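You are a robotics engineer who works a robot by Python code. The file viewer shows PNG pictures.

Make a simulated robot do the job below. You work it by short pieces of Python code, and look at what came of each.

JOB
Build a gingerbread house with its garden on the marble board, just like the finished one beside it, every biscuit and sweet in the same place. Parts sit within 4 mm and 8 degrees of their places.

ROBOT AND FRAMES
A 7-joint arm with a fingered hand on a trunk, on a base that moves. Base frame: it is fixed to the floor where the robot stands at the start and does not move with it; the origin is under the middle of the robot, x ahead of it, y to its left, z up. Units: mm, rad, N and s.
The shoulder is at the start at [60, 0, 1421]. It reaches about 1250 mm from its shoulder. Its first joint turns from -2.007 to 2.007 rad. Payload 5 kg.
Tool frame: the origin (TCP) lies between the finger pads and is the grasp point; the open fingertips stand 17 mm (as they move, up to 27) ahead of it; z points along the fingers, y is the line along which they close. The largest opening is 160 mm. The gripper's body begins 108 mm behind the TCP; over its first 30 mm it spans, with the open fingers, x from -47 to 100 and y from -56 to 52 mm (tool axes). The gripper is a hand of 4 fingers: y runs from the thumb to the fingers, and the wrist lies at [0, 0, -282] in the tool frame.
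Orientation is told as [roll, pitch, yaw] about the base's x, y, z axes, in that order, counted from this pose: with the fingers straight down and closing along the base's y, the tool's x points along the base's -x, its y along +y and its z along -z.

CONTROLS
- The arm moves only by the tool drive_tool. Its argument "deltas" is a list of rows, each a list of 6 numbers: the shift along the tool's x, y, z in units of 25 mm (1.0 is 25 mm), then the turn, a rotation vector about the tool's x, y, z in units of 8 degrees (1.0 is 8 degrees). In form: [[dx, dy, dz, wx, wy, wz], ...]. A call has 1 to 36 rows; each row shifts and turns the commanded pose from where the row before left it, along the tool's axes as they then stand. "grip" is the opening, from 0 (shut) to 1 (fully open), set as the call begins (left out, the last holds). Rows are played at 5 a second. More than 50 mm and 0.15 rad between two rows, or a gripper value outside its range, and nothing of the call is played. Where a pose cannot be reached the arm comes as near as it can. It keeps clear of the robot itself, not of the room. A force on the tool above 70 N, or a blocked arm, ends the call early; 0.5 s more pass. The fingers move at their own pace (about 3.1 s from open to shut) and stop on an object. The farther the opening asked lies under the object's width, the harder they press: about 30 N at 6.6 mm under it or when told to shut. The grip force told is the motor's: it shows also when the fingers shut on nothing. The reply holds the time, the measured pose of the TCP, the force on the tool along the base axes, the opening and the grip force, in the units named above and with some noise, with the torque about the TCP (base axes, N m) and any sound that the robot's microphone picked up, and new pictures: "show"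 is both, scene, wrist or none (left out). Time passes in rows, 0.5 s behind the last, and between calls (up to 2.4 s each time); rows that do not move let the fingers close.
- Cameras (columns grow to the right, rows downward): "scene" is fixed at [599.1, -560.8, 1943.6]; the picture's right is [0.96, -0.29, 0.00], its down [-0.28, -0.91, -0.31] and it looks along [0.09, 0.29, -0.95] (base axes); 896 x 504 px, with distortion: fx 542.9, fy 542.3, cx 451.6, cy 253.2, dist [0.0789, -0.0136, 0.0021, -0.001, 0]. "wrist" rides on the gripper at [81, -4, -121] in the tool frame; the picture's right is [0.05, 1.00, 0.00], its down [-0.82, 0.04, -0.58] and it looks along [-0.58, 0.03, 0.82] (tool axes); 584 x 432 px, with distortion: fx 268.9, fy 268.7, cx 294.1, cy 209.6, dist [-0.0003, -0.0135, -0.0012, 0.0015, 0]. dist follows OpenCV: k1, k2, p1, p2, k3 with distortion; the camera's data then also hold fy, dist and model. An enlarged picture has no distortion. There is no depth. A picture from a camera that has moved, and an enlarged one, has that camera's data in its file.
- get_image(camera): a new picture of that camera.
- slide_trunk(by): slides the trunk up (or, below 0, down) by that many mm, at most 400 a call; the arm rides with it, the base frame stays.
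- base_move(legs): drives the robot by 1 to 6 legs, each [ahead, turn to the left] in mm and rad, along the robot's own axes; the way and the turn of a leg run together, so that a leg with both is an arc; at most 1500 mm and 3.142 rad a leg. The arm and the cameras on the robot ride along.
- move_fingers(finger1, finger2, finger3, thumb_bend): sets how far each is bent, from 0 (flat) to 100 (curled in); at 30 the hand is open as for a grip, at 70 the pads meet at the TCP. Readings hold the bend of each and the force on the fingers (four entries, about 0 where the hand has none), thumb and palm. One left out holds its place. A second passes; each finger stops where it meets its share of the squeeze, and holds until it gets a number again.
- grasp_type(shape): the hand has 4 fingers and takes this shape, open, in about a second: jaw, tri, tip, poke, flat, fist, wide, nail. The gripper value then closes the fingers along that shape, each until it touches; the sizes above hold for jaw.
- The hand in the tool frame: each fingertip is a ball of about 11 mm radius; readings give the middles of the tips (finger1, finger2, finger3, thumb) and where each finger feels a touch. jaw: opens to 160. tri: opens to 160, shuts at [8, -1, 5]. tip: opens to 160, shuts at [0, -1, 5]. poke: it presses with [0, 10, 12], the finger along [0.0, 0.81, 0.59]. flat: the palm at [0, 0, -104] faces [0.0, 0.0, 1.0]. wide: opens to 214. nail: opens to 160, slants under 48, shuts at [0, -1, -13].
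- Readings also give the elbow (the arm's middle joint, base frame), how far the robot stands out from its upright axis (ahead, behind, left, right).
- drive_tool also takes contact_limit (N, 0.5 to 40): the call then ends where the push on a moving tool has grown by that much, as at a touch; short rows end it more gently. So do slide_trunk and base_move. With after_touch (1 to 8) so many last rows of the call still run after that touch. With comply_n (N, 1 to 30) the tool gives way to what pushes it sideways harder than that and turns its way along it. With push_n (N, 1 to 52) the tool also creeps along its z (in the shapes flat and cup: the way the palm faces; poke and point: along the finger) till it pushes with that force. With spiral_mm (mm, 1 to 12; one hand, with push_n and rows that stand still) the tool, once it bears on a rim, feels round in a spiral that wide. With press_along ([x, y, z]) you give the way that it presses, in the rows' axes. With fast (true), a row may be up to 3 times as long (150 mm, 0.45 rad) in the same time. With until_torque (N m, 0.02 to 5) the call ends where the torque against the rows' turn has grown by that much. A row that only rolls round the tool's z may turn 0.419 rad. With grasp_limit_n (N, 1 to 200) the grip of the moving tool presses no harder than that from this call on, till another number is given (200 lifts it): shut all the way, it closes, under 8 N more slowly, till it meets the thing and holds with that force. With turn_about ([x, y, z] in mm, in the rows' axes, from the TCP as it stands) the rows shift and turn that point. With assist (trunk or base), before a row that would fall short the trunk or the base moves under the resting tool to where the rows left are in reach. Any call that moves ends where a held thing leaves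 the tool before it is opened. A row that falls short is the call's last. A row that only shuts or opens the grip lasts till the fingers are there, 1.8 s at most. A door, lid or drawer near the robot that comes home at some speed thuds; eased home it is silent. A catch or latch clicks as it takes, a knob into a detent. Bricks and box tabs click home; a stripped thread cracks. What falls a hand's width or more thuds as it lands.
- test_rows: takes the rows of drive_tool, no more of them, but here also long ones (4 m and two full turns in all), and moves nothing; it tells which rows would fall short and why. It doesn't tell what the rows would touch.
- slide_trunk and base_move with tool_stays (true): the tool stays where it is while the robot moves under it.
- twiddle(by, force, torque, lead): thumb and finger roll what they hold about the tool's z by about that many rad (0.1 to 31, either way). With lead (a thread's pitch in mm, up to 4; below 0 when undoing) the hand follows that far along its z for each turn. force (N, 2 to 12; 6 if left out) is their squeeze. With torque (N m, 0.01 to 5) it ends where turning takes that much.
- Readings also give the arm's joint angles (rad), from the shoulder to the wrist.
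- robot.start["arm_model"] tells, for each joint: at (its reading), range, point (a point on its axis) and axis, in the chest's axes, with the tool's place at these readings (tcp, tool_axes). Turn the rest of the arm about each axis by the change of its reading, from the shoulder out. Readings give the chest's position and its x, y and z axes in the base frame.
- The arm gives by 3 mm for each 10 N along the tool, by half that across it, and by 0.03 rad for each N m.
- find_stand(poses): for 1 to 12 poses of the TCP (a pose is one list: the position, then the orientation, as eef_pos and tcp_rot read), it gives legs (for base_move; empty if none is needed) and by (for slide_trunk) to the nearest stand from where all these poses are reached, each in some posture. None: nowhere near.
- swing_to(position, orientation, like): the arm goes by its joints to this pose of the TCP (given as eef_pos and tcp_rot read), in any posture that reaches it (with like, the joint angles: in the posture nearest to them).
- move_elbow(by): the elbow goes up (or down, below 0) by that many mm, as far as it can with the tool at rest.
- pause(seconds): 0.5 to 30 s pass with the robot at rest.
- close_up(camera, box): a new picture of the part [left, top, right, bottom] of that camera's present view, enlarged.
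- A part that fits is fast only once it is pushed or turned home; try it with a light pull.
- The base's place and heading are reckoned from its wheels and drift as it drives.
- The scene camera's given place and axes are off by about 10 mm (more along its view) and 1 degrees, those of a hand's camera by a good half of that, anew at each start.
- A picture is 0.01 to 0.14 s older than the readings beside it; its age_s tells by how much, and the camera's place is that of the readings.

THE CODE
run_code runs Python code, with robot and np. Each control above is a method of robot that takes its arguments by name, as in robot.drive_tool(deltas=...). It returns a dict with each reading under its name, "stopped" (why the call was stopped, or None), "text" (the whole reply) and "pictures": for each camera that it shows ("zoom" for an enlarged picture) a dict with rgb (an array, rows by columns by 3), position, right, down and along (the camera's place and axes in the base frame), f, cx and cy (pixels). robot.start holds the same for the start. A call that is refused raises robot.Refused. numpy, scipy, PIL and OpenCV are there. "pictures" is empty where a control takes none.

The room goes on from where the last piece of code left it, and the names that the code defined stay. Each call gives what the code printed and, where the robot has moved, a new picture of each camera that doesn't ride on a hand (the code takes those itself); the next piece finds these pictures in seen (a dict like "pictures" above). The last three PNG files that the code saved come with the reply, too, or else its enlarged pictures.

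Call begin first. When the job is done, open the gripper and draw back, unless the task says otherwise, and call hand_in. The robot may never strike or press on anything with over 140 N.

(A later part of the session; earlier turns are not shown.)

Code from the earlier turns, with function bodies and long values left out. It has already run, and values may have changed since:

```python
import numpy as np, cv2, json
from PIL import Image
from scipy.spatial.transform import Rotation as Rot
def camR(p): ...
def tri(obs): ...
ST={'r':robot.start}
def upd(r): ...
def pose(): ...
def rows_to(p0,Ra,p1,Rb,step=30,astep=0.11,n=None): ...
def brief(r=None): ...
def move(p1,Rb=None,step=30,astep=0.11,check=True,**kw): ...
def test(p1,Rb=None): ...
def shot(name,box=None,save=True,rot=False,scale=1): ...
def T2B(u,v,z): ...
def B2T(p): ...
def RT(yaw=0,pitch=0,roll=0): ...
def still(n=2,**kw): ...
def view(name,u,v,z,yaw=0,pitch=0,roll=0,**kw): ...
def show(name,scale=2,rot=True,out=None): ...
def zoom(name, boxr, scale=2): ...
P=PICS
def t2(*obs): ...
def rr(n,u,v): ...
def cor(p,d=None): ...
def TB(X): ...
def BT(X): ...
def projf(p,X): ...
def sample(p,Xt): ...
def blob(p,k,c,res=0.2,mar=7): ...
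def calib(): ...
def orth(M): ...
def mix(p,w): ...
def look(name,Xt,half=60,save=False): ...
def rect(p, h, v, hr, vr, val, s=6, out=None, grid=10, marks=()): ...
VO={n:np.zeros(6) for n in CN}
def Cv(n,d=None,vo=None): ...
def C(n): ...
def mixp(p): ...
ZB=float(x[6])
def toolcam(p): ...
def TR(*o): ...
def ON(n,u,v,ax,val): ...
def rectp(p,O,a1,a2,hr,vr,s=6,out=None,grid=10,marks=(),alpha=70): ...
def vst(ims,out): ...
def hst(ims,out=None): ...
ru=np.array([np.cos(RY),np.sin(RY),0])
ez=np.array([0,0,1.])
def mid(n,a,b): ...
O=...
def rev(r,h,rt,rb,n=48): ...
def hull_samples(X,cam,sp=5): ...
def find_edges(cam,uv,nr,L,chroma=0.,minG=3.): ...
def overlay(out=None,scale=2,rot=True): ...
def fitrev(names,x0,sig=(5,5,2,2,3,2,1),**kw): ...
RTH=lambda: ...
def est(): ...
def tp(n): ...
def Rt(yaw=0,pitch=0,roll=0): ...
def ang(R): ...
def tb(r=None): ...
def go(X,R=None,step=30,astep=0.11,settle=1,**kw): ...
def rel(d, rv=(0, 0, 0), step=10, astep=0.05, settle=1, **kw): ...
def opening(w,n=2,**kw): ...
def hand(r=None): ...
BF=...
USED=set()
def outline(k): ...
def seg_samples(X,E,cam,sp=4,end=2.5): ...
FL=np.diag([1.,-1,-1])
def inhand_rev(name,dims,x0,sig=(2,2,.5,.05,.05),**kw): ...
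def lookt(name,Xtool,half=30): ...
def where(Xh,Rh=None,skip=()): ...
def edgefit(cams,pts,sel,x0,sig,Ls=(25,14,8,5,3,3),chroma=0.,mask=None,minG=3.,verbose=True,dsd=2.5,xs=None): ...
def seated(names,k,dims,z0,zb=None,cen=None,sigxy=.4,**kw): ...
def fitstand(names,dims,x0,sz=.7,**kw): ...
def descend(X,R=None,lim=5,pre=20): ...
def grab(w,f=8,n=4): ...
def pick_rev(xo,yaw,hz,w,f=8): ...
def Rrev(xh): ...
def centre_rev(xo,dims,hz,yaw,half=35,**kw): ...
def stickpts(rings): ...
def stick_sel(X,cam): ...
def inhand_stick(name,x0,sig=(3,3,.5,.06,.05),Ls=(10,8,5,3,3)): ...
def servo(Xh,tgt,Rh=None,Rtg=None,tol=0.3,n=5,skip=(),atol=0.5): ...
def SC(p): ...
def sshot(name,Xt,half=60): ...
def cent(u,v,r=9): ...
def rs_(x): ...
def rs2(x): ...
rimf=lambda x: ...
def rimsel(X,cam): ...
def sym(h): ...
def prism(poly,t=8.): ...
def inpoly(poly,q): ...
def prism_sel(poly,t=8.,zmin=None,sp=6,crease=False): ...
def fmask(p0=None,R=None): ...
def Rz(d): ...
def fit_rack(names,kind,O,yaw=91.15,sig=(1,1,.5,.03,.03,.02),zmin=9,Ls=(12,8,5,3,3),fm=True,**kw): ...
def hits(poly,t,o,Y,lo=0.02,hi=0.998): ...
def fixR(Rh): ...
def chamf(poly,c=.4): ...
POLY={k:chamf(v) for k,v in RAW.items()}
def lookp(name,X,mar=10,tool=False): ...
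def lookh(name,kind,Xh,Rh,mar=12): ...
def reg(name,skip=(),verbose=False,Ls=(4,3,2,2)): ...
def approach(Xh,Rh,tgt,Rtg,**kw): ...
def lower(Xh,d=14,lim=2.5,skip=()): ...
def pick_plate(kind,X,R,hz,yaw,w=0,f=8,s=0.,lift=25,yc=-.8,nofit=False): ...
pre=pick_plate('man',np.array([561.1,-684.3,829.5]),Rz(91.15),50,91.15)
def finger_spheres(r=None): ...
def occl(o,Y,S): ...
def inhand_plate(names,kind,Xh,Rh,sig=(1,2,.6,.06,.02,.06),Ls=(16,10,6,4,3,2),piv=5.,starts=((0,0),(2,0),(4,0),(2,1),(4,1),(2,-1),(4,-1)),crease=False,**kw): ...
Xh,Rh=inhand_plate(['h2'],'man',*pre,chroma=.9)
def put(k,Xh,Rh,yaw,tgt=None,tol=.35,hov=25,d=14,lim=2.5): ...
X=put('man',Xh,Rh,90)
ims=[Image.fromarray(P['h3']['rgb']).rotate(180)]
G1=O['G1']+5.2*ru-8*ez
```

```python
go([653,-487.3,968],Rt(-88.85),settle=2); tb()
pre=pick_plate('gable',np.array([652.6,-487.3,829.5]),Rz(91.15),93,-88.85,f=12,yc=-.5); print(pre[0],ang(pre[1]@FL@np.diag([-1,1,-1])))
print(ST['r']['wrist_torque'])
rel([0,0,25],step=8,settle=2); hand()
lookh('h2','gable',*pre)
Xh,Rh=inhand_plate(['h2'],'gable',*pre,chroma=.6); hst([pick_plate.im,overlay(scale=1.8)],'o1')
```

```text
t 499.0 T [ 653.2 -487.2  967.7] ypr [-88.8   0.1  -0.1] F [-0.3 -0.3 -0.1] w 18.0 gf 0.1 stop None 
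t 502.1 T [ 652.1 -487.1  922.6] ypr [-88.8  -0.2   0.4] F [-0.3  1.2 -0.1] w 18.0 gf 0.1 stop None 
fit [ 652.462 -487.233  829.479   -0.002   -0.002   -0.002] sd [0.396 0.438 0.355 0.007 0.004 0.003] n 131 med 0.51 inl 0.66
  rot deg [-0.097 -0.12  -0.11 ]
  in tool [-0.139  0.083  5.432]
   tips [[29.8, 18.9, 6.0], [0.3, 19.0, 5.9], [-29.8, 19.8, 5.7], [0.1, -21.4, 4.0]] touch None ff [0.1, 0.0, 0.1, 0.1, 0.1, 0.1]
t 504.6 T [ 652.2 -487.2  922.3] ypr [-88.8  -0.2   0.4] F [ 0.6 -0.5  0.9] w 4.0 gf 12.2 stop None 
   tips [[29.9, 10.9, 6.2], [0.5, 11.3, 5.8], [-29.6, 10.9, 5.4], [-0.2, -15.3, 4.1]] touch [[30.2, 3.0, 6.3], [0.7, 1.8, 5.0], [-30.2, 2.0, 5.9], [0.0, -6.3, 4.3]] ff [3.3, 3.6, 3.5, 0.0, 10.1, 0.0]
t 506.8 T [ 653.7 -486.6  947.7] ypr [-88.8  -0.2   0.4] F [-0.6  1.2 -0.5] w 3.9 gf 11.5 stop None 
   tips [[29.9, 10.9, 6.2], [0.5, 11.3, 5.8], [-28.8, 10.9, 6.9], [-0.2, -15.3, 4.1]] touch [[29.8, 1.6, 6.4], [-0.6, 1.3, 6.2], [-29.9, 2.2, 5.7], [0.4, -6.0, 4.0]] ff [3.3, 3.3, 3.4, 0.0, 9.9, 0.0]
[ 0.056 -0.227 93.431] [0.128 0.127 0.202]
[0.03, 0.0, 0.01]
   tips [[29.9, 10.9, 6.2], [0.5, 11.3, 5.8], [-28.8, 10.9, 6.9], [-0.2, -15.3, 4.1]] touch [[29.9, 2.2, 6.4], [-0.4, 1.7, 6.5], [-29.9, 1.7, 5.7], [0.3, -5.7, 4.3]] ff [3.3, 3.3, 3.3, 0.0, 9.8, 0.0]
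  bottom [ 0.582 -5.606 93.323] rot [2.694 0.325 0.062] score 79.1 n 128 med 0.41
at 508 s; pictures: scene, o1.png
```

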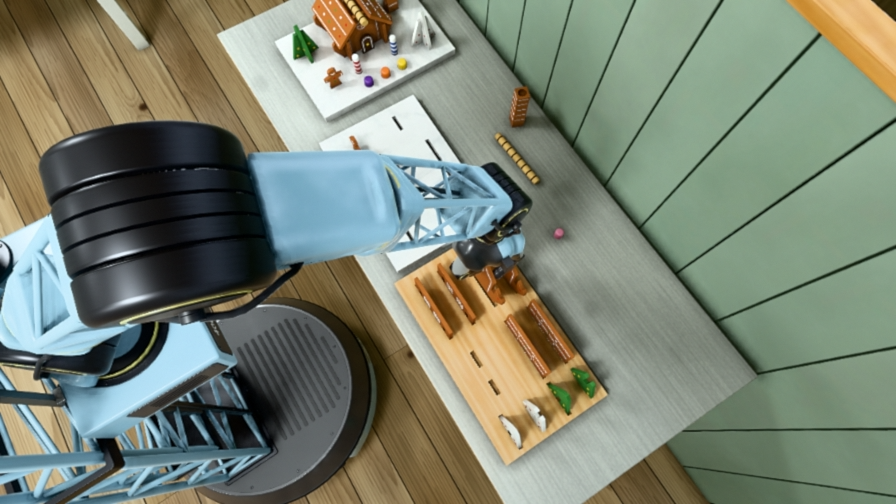

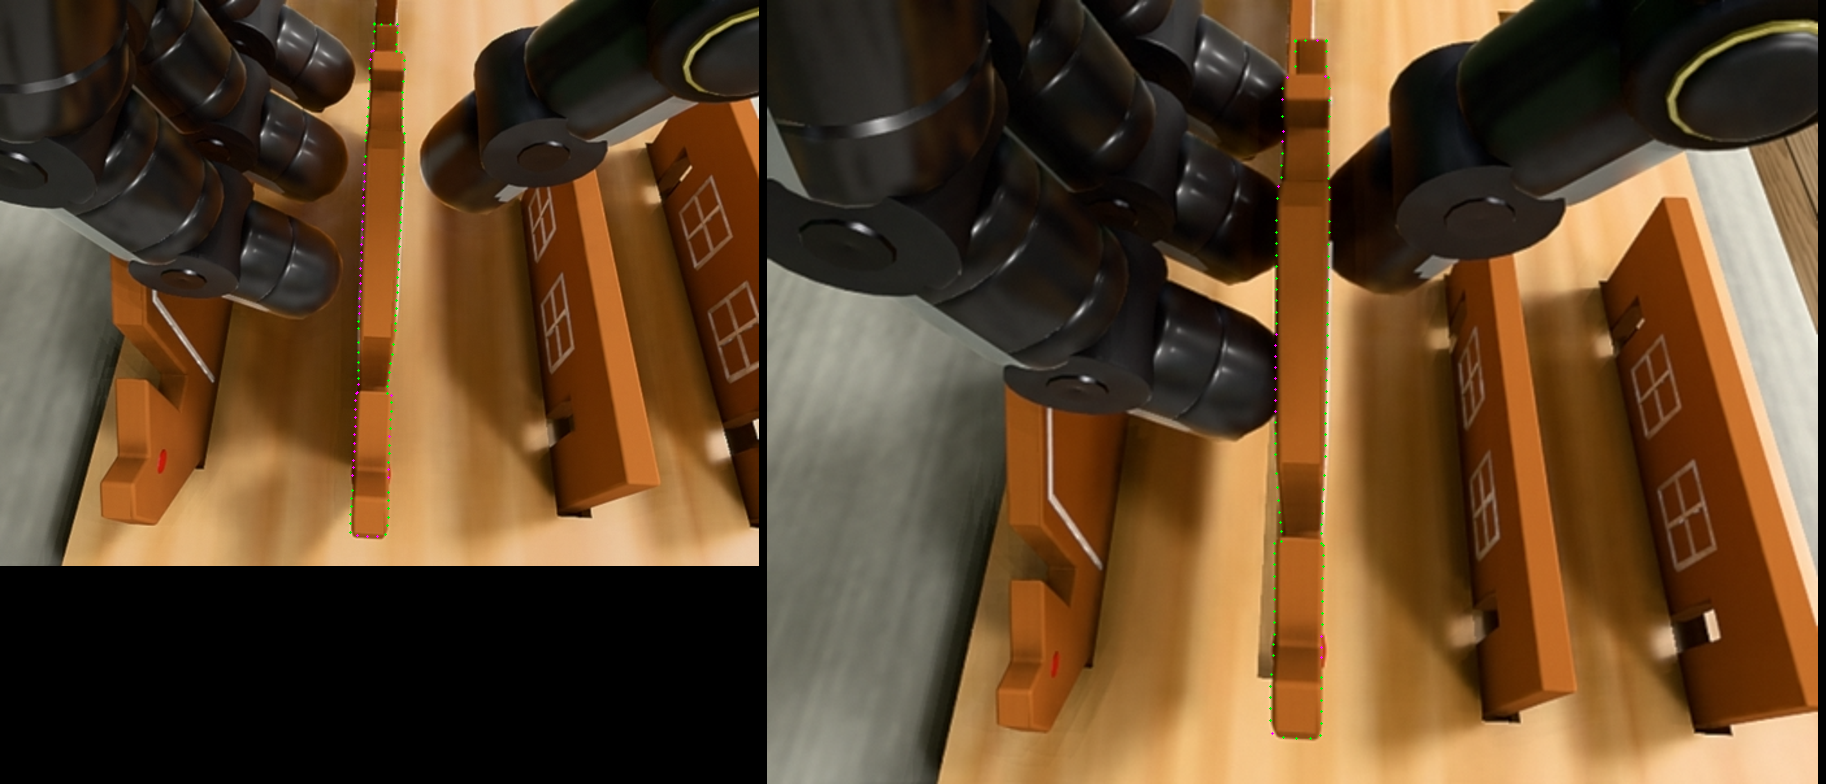

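```python
def scene_tool(name,p0,R):
    q=SC(P[name]); q['position']=TB(R.T@(BT(q['position'])-p0)); q['right'],q['down'],q['along']=TB(BT(camR(q))@R); return q
def inhand_plate(names,kind,Xh,Rh,sig=(1,2,.6,.06,.02,.06),Ls=(16,10,6,4,3,2),piv=5.,starts=((0,0),(2,0),(4,0),(2,1),(4,1),(2,-1),(4,-1)),crease=False,extra=(),**kw):
    X0,_=prism(POLY[kind]); g=np.array([0,0,piv]); Y0=X0@Rh.T+Xh-g
    pts=lambda x:Y0@Rot.from_rotvec(x[3:]).as_matrix().T+g+x[:3]
    cams=[toolcam(P[n]) for n in names]+list(extra); sel=prism_sel(POLY[kind],crease=crease); m=fmask(); best=None
    for a,dy in starts:
        x=edgefit(cams,pts,sel,np.zeros(6),sig,Ls=Ls,mask=m,verbose=False,xs=[0,dy,0,np.radians(a),0,0],**kw)
        D,X=edgefit.last; e=np.concatenate([((projf(c,TB(X[i]*(1-t)+X[j]*t))-q)*nr).sum(1) for c,i,j,t,q,nr,w in D]); w=np.concatenate([d[6] for d in D])
        sc=(w*np.exp(-(e/1.0)**2)).sum()
        if best is None or sc>best[0]: best=(sc,x,edgefit.last,len(e),np.median(abs(e)))
    sc,x,edgefit.last,n,med=best
    dR=Rot.from_rotvec(x[3:]).as_matrix(); Xn=dR@(Xh-g)+g+x[:3]; Rn=dR@Rh
    print('  bottom',Xn,'rot',np.degrees(Rot.from_matrix(Rn@FL.T).as_rotvec()),'score',round(sc,1),'n',n,'med',round(med,2)); return Xn,Rn
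rel([0,0,90],step=20)
go([690,-195.5,1060],Rt(-90),step=25,settle=0)
approach(Xh,Rh,[690,-195.5,ZB+25],Rt(-90)@FL,step=20); tb(); hand()
lookh('h2','gable',Xh,Rh); p0,R=reg('h2_f',verbose=True)
sshot('sc2',p0+R@Xh+[0,0,45],85)
X1,R1=inhand_plate(['h2'],'gable',Xh,Rh,chroma=.9,starts=((0,0),(1,0)),Ls=(6,4,3,2))
X2,R2=inhand_plate(['h2'],'gable',X1,R1,chroma=.9,starts=((0,0),),Ls=(4,3,2),extra=[scene_tool('sc2',p0,R)]); overlay('o1',1.8)
```

```text
t 514.3 T [ 692.5 -195.7  955.8] ypr [-90.4  -0.2   2.6] F [-0.2 -0.3 -0.8] w 4.6 gf 12.3 stop None 
   tips [[29.9, 10.9, 6.2], [0.5, 11.3, 5.8], [-29.7, 9.9, 5.8], [-0.2, -15.3, 4.1]] touch [[29.5, 3.2, 6.3], [0.4, 2.2, 6.2], [-30.0, 2.2, 5.4], [-0.7, -6.2, 4.0]] ff [3.5, 3.4, 3.7, 0.0, 10.6, 0.0]
fit [ 0.346 -0.621 -0.448 -0.    -0.001  0.   ] sd [0.216 0.261 0.183 0.001 0.001 0.001] n 138 med 0.19 inl 0.96
  bottom [ 0.104 -5.437 93.481] rot [2.474 0.079 0.487] score 67.6 n 129 med 0.54
  bottom [ 0.131 -4.957 93.146] rot [ 2.258 -0.022  0.337] score 109.1 n 216 med 0.5
at 514 s; pictures: scene
```

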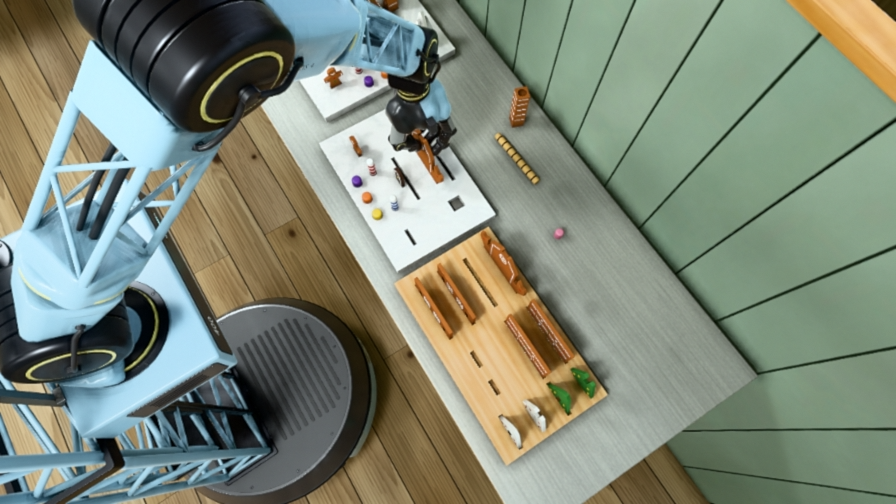

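```python
def overlays(scale=1.8,pre='o'):
    D,X=edgefit.last
    for k,d in enumerate(D):
        edgefit.last=([d],X); overlay(pre+str(k+1),scale)
    edgefit.last=(D,X)
overlays(1.9)
```

```text
at 514 s; pictures: o1.png, o2.png
```

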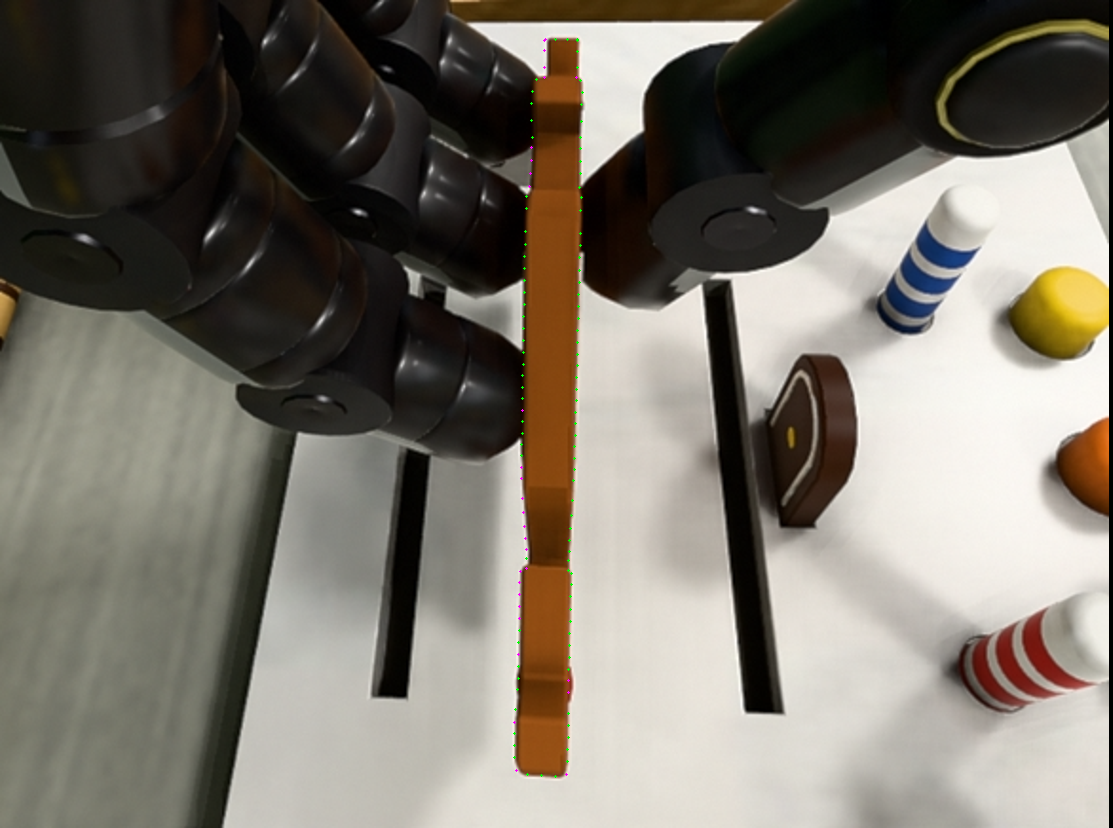

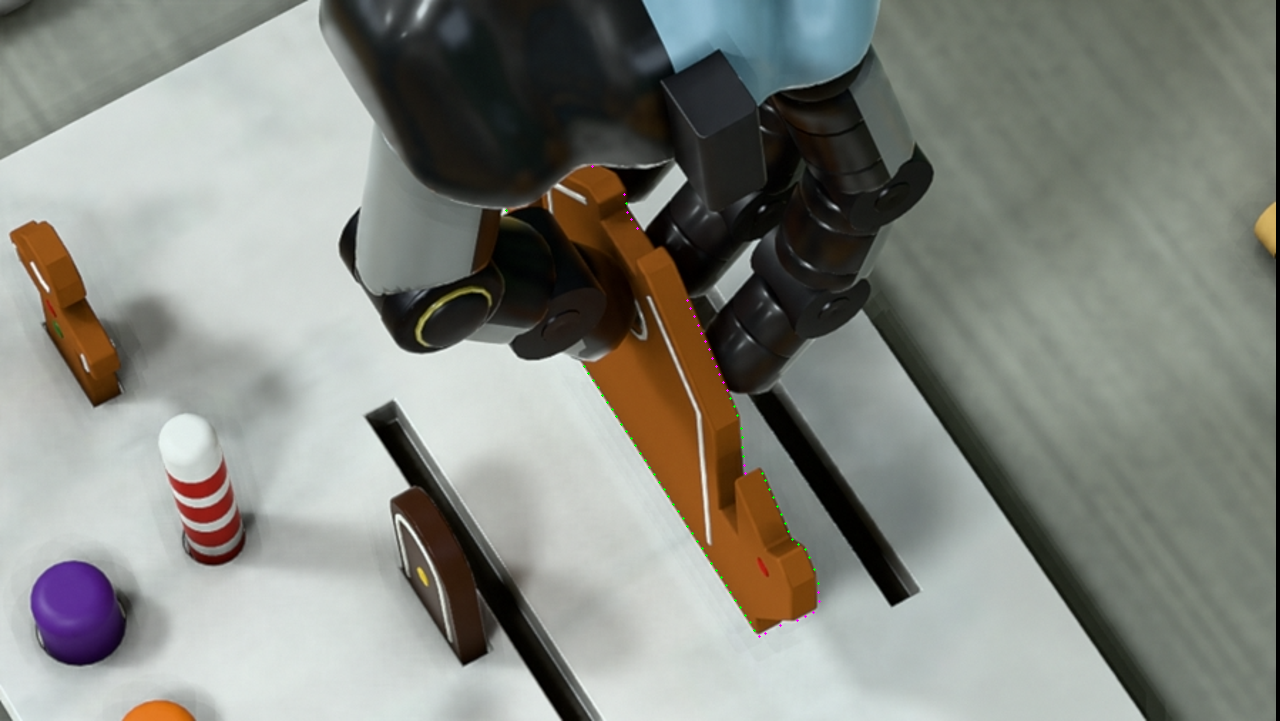

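```python
prism.__defaults__=(7.7,); prism_sel.__defaults__=(7.7,None,6,False)
X1,R1=inhand_plate(['h2'],'gable',Xh,Rh,chroma=.9,starts=((0,0),(1,0)),Ls=(6,4,3,2))
Xh,Rh=inhand_plate(['h2'],'gable',X1,R1,chroma=.9,starts=((0,0),),Ls=(4,3,2),extra=[scene_tool('sc2',p0,R)])
def servo(Xh,tgt,Rh=None,Rtg=None,tol=0.3,n=6,skip=(),atol=0.5,wh=None):
    for it in range(n+1):
        X,Ro,p0=(wh or where)(Xh,Rh,skip); d=np.array(tgt)-X; rv_=np.zeros(3)
        if Rtg is not None: rv_=Rot.from_matrix(Rtg@Ro.T).as_rotvec()
        print('  err',(-d).round(2),'rot',np.degrees(-rv_).round(2),'n',reg.n)
        okr=np.all(abs(np.degrees(rv_))<atol)
        if it==n or (np.all(abs(d[:2])<tol) and abs(d[2])<1.2 and okr): return X,Ro,p0
        if okr: rv_=rv_*0
        if it>0 and np.linalg.norm(d)<1.5: d=d*0.7; rv_=rv_*0.7
        dp=d+(X-p0)-Rot.from_rotvec(rv_).as_matrix()@(X-p0)
        r=rel(dp,np.degrees(rv_),step=5,astep=0.03,settle=2,contact_limit=5)
        if r['stopped']: tb(); return X,Ro,p0
Rtg=Rt(-90)@FL
approach(Xh,Rh,[730.2,-195.55,ZB+15],Rtg,step=15)
servo(Xh,[730.2,-195.55,ZB+3],Rh,Rtg,tol=.35,skip=['gB'],atol=np.array([.5,.6,.25]))
c=sshot('sc3',[730,-205,ZB+20],60); Image.fromarray(c['rgb']).save('o1.png')
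X=lower(Xh,15,3,skip=['gB'])
c=sshot('sc4',[730,-205,ZB+20],60); Image.fromarray(c['rgb']).save('o2.png')
```

```text
bottom [ 0.112 -5.593 93.297] rot [2.551 0.044 0.508] score 85.4 n 128 med 0.2
  bottom [ 0.096 -5.14  92.896] rot [ 2.342 -0.076  0.326] score 124.9 n 207 med 0.29
  err [-1.01 -0.25 11.91] rot [-0.31 -0.05 -0.2 ] n 89
  err [0.07 0.62 0.3 ] rot [-0.31 -0.06 -0.14] n 94
  err [ 1.11 -0.12  0.05] rot [-0.26 -0.07 -0.22] n 100
  err [-0.2  -0.16 -0.6 ] rot [-0.34 -0.1  -0.12] n 95
t 522.0 T [ 732.2 -196.5  922.8] ypr [-89.7  -0.2   2.3] F [-0.3 -0.6  0.4] w 4.4 gf 11.8 stop stopped in row 15: the force on the tool changed by as much as was asked; the commanded pose now lies on the row's line, as far along as the tool got 
   tips [[29.9, 10.9, 6.2], [0.5, 11.3, 5.8], [-28.7, 11.7, 5.8], [0.1, -15.3, 3.4]] touch [[29.9, 3.2, 5.7], [0.2, 1.5, 6.3], [-29.5, 2.3, 4.9], [-1.0, -6.3, 3.9]] ff [3.7, 3.5, 3.8, 0.0, 10.9, 0.1]
   torque [0.02, 0.03, 0.03]
  bottom now [ 730.67  -195.305  829.297] depth 9.6
at 522 s; pictures: scene, o1.png, o2.png
```

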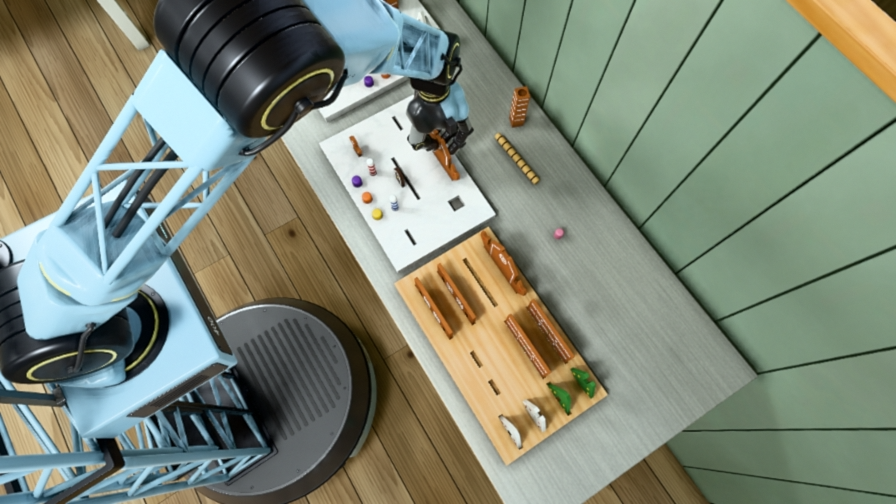

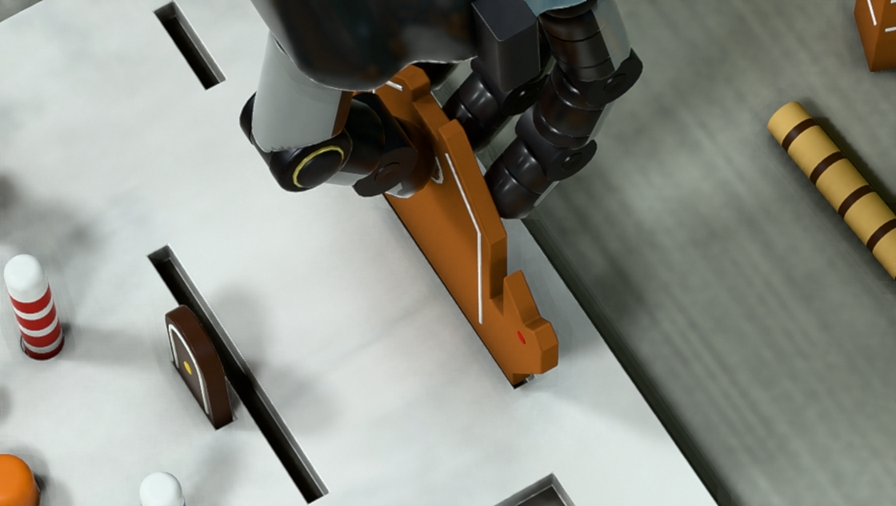

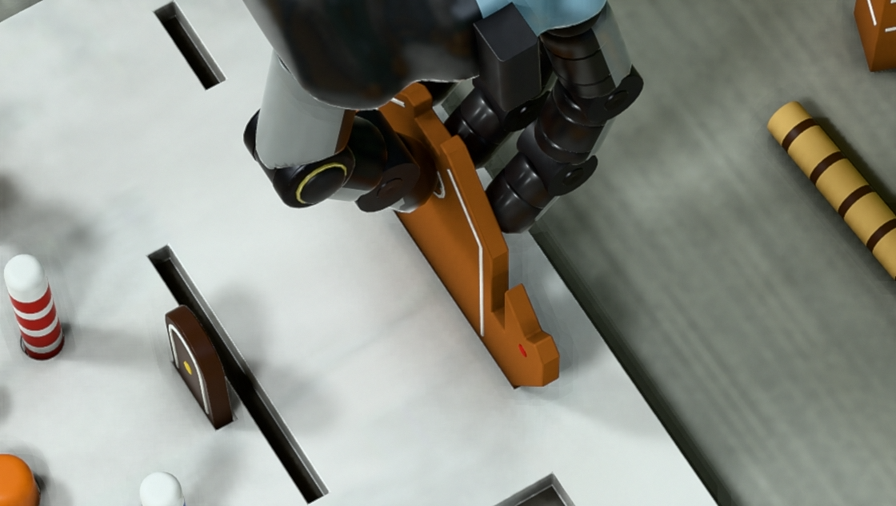

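```python
r=opening(22,3); tb(); hand(); USED.add('gB')
rel([0,0,45],step=8,settle=2)
GBpose=[730.2,-195.55,ZB-10]
lookp('h4',prism(POLY['gable'])[0]@Rz(90).T+GBpose); reg('h4_f'); VO['h4']=VO['h4_f']
fit_rack(['h4'],'gable',GBpose,yaw=90,zmin=11,chroma=.9,sig=(.5,.5,.5,.005,.05,.005)); a=overlay(scale=1.4)
rel([0,0,50],step=25)
G2=np.array([652.6,-487.3,829.5])+55*ru
go([G2[0],-400,1020],Rt(-88.85),settle=0); go([G2[0]+.5,G2[1],975],Rt(-88.85),settle=2); tb()
lookp('d2',prism(POLY['gable'])[0]@Rz(91.15).T+G2)
Xd,Rd=fit_rack(['d2'],'gable',G2); hst([a,overlay(scale=1.4)],'o1')
```

```text
t 524.1 T [ 732.3 -196.4  922.7] ypr [-89.7  -0.2   2.3] F [-0.3  1.  -0.2] w 21.6 gf 0.1 stop None 
   tips [[30.2, 22.6, 6.6], [0.4, 22.4, 6.3], [-30.4, 20.8, 6.4], [0.5, -24.2, 4.2]] touch None ff [0.0, 0.0, 0.0, 0.1, 0.1, 0.0]
fit [ 730.371 -195.458  828.885   -0.001    0.002   -0.004] sd [0.319 0.386 0.466 0.005 0.004 0.002] n 124 med 0.17 inl 0.94
  rot deg [-0.034  0.114 -0.228]
t 530.1 T [ 710.4 -484.4  975.2] ypr [-88.5  -0.1   0.1] F [ 0.2 -0.6 -0.6] w 21.6 gf 0.1 stop None 
fit [ 707.925 -486.382  829.525    0.007   -0.002    0.   ] sd [0.265 0.662 0.48  0.015 0.003 0.002] n 84 med 0.29 inl 0.87
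  rot deg [ 0.378 -0.101  0.013]
at 530 s; pictures: scene, o1.png
```

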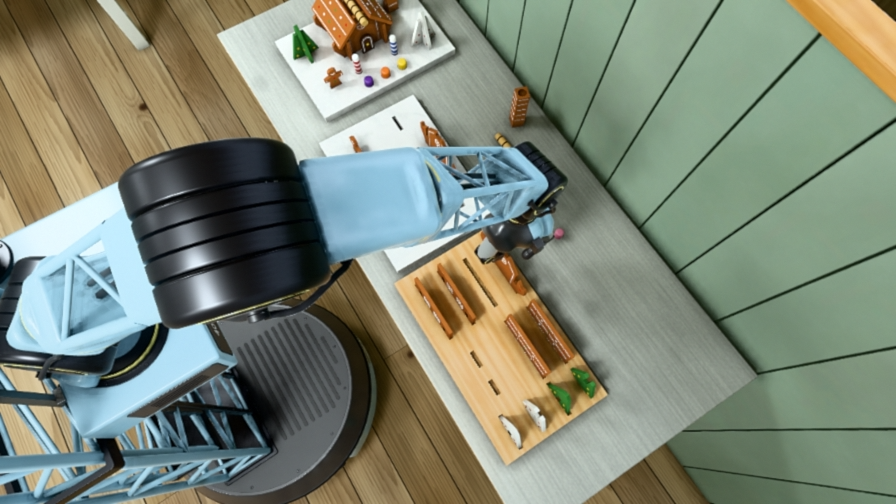

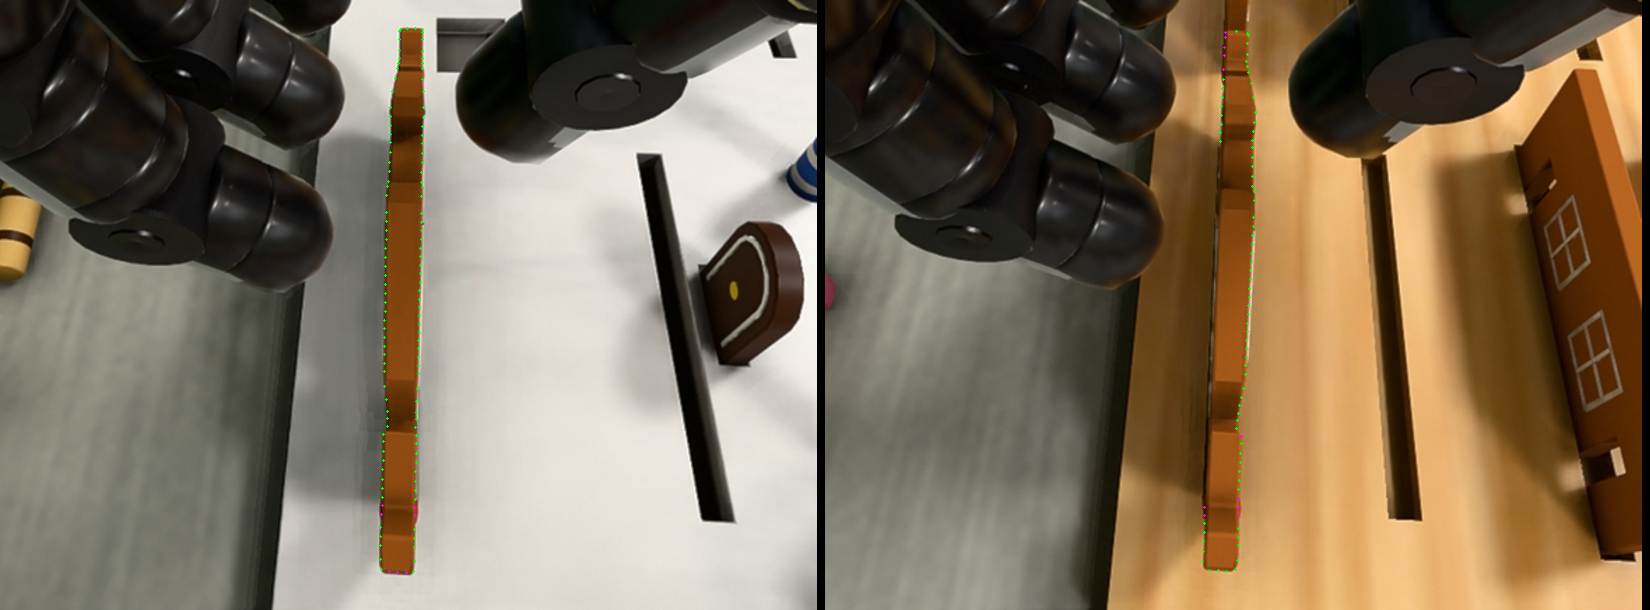

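```python
def measure2(kind,pre,half=85,dz=45,chroma=.9,**kw):
    lookh('h2',kind,*pre); p0,R=reg('h2_f')
    sshot('sc2',p0+R@pre[0]+[0,0,dz],half)
    X1,R1=inhand_plate(['h2'],kind,*pre,chroma=chroma,**kw)
    X2,R2=inhand_plate(['h2'],kind,X1,R1,chroma=chroma,starts=((0,0),),Ls=(4,3,2),extra=[scene_tool('sc2',p0,R)]); overlays(1.7)
    return X2,R2
pre=pick_plate('gable',np.array([707.7,-486.3,829.5]),Rz(91.15),93,-88.85,f=12,yc=-.5); print(pre[0])
rel([0,0,115],step=20)
go([680,-195.5,1060],Rt(-90),step=25,settle=0)
go([675,-195.5,958],Rt(-90,0,2.4),step=20,settle=2); tb(); hand()
Xh,Rh=measure2('gable',pre)
```

```text
t 533.4 T [ 706.2 -486.9  920.8] ypr [-89.1  -0.1   0. ] F [-0.4 -0.5  0.4] w 21.6 gf 0.1 stop None 
fit [ 707.098 -486.105  829.41     0.       0.      -0.   ] sd [0.368 0.389 0.372 0.008 0.004 0.002] n 133 med 0.41 inl 0.74
  rot deg [ 0.01   0.008 -0.015]
  in tool [0.178 0.925 3.892]
fit [ 708.637 -486.155  829.514   -0.001   -0.005    0.002] sd [0.241 0.368 0.36  0.007 0.003 0.002] n 94 med 0.31 inl 0.89
  rot deg [-0.052 -0.298  0.12 ]
  in tool [-0.039 -0.394  4.846]
   tips [[30.2, 22.6, 6.6], [0.4, 22.4, 6.3], [-30.4, 20.8, 6.4], [0.5, -24.2, 4.2]] touch None ff [0.0, 0.0, 0.0, 0.0, 0.1, 0.0]
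t 536.5 T [ 709.4 -486.5  922.1] ypr [-89.2  -0.1   0.1] F [-0.6  0.3  0.1] w 3.3 gf 11.9 stop None 
   tips [[29.8, 11.3, 7.2], [-0.1, 11.1, 5.8], [-30.1, 12.4, 6.7], [0.0, -14.6, 4.6]] touch [[30.0, 3.0, 6.9], [0.1, 3.2, 6.1], [-30.3, 2.6, 6.5], [0.2, -5.1, 3.3]] ff [4.5, 4.2, 3.7, 0.0, 11.9, 0.0]
t 538.7 T [ 708.2 -486.7  948.4] ypr [-89.2  -0.1   0.1] F [-0.3 -0.1 -0.3] w 3.3 gf 12.6 stop None 
   tips [[29.8, 11.3, 7.2], [-0.1, 11.1, 5.8], [-30.1, 12.4, 6.7], [0.0, -14.6, 4.6]] touch [[29.7, 2.4, 6.0], [0.3, 3.2, 5.9], [-30.5, 3.0, 6.3], [0.8, -4.6, 3.7]] ff [4.0, 4.2, 3.6, 0.0, 11.7, 0.1]
[-0.006 -0.008 92.846]
t 545.0 T [ 675.5 -195.9  959. ] ypr [-89.7  -0.1   2.2] F [-0.2 -0.   0.5] w 3.3 gf 11.9 stop None 
   tips [[29.8, 11.3, 7.2], [-0.1, 11.1, 5.8], [-29.3, 11.4, 5.7], [0.0, -14.6, 4.6]] touch [[30.0, 2.6, 5.9], [-0.4, 3.0, 6.3], [-30.2, 2.3, 6.3], [-0.7, -4.7, 4.1]] ff [4.0, 3.9, 3.9, 0.0, 11.8, 0.1]
  bottom [-0.206 -5.687 92.746] rot [ 2.952 -0.037 -0.553] score 89.7 n 129 med 0.17
  bottom [-0.055 -5.366 92.459] rot [ 2.819  0.059 -0.707] score 128.8 n 214 med 0.28
at 545 s; pictures: scene, o1.png, o2.png
```

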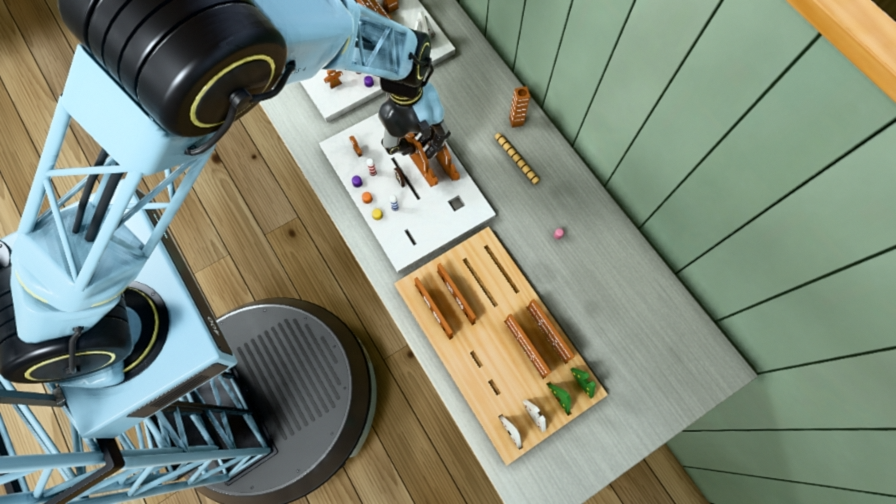

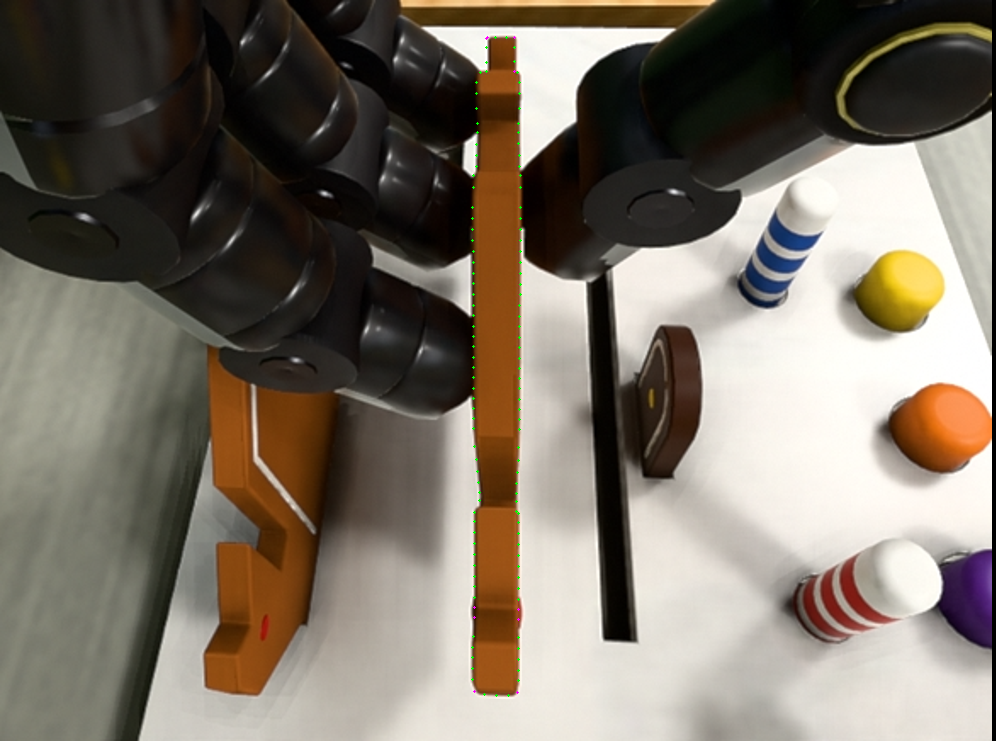

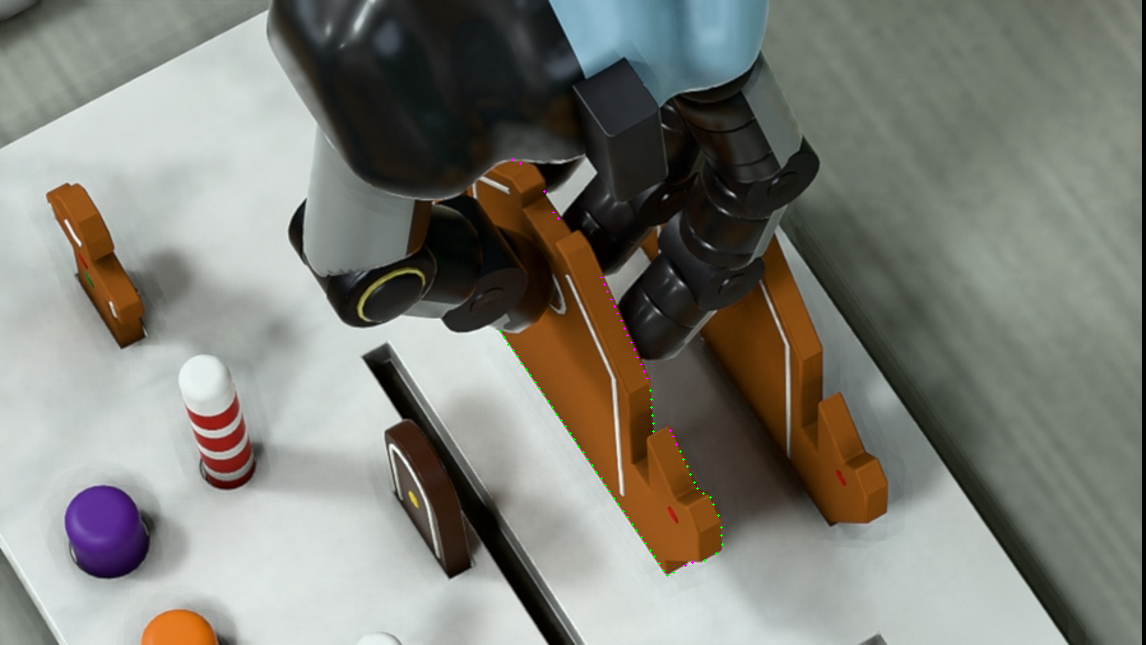

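```python
Rtg=Rt(-90)@FL
approach(Xh,Rh,[641.5,-195.55,ZB+15],Rtg,step=10,contact_limit=4)
servo(Xh,[640.2,-195.55,ZB+3],Rh,Rtg,tol=.35,skip=['gF'],atol=np.array([.5,.6,.25]))
overlay('o1',1.5)
X=lower(Xh,15,3,skip=['gF'])
c=sshot('sc4',[640,-205,ZB+20],60); Image.fromarray(c['rgb']).save('o2.png')
```

```text
err [ 1.93  0.59 12.34] rot [ 0.06 -0.25  0.07] n 17
  err [-0.3  -1.02 -0.31] rot [ 0.05 -0.24  0.02] n 37
  err [ 0.33  0.66 -0.62] rot [ 0.1  -0.22  0.05] n 34
  err [-0.09 -0.34  0.04] rot [ 0.06 -0.25  0.06] n 32
t 553.1 T [ 640.4 -195.1  922.3] ypr [-90.6   0.1   3.1] F [ 0.6 -0.4  0.5] w 3.5 gf 12.1 stop stopped in row 14: the force on the tool changed by as much as was asked; the commanded pose now lies on the row's line, as far along as the tool got 
   tips [[29.4, 10.9, 5.6], [-0.1, 11.1, 5.8], [-29.3, 11.4, 5.7], [0.0, -14.6, 4.6]] touch [[29.8, 1.5, 6.6], [0.3, 2.5, 6.1], [-30.1, 4.3, 6.0], [-0.2, -4.7, 4.0]] ff [4.2, 4.2, 4.4, 0.0, 12.5, 0.1]
   torque [0.01, -0.01, 0.0]
  bottom now [ 639.497 -195.947  829.588] depth 9.3
at 553 s; pictures: scene, o1.png, o2.png
```

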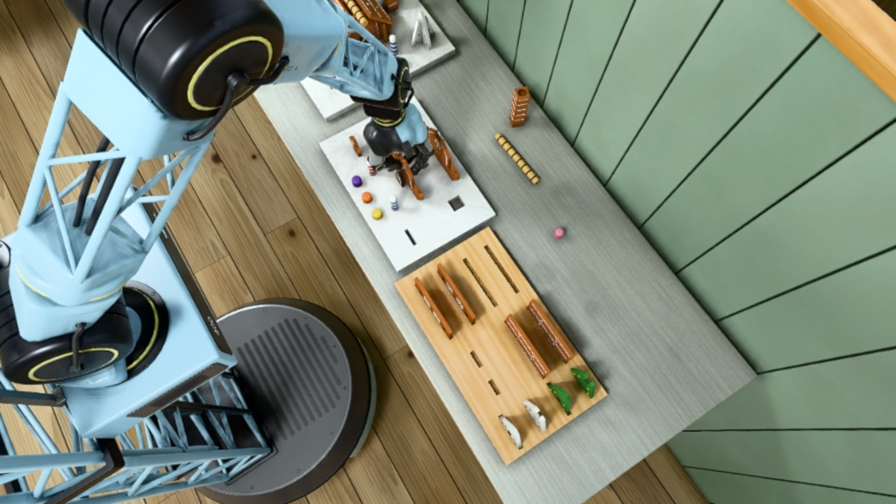

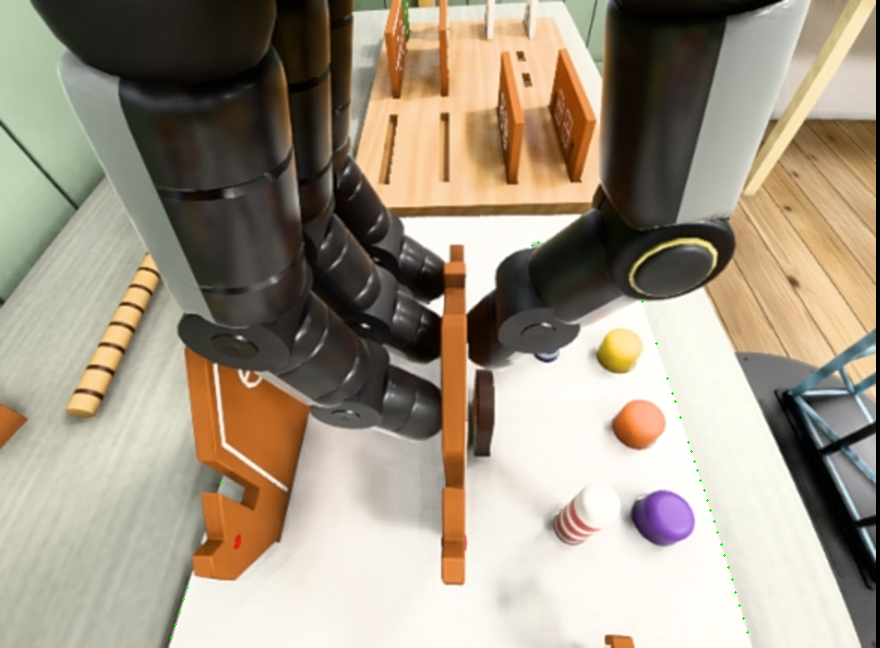

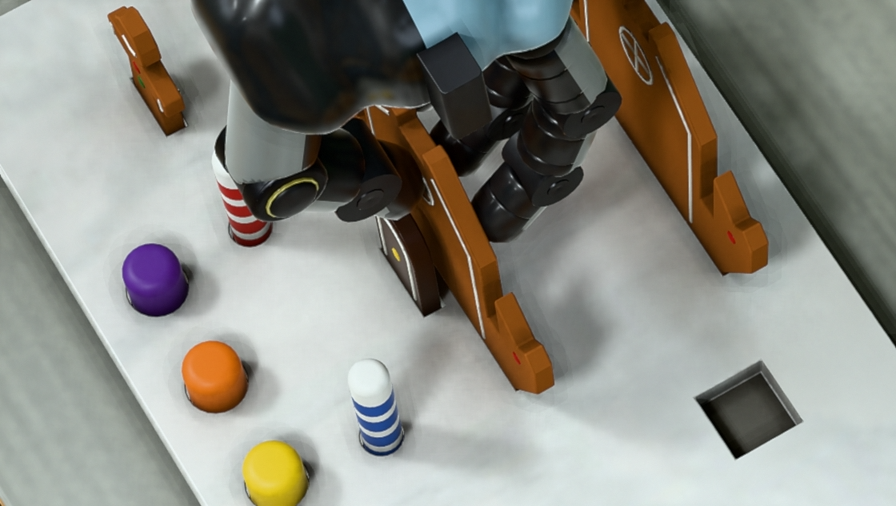

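```python
r=opening(22,3); tb(); hand(); USED.add('gF')
rel([0,0,45],step=8,settle=1); rel([0,0,50],step=25); opening(120)
def fit_placed(names,kind,X,R,sig=(.5,.5,.4,.005,.03,.005),zmin=11,others=(),Ls=(6,4,3,2),**kw):
    X0,_=prism(POLY[kind]); cams=[C(n) if isinstance(n,str) else n for n in names]
    fm=fmask(*tp(names[0])) if isinstance(names[0],str) else (lambda Y,c:np.ones(len(Y),bool))
    def m(Y,c):
        ok=fm(Y,c); o=BT(c['position'])
        for k2,X2,R2 in others:
            for t in (10.5,): ok&=~hits(POLY[k2],t,R2.T@(o-X2),(Y-X2)@R2,.02,1.6)
        return ok
    x=edgefit(cams,lambda x:X0@(Rot.from_rotvec(x[3:]).as_matrix()@R).T+x[:3],prism_sel(POLY[kind],zmin=zmin),np.r_[X,0,0,0],sig,Ls=Ls,mask=m,**kw)
    print('  rot deg',np.degrees(x[3:])); return x[:3],Rot.from_rotvec(x[3:]).as_matrix()@R
PL={'gF':('gable',np.array([640.2,-195.55,ZB-10]),Rz(90)),'gB':('gable',np.array([730.2,-195.55,ZB-10]),Rz(90))}
go([685,-215,1010],Rt(-90,10),settle=2); lookp('e1',np.array([[630,-280,ZB],[740,-280,930],[630,-110,900],[740,-110,900]])); reg('e1_f',verbose=True); VO['e1']=VO['e1_f']
ims=[]
for k in ['gF','gB']:
    X,R=fit_placed(['e1'],*PL[k],chroma=.9); PL[k]=('gable',X,R); ims.append(overlay(scale=1.5))
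hst(ims,'o1')
```

```text
t 555.2 T [ 640.4 -195.1  922.2] ypr [-90.6   0.1   3.1] F [0.1 0.2 0.8] w 21.1 gf 0.0 stop None 
   tips [[29.6, 20.6, 6.9], [0.1, 21.8, 6.9], [-30.0, 22.0, 7.2], [0.1, -24.1, 3.9]] touch None ff [0.0, 0.0, 0.1, 0.1, 0.1, 0.1]
fit [-0.056  0.323 -0.425  0.001  0.     0.001] sd [0.313 0.316 0.272 0.001 0.001 0.001] n 82 med 0.14 inl 0.96
fit [ 640.121 -195.585  828.888    0.      -0.      -0.001] sd [0.365 0.334 0.39  0.004 0.005 0.003] n 72 med 0.39 inl 1.0
  rot deg [ 0.007 -0.007 -0.041]
fit [ 730.439 -195.354  828.875   -0.001   -0.001   -0.003] sd [0.353 0.374 0.391 0.004 0.004 0.003] n 71 med 0.3 inl 0.93
  rot deg [-0.044 -0.044 -0.151]
at 562 s; pictures: scene, o1.png
```

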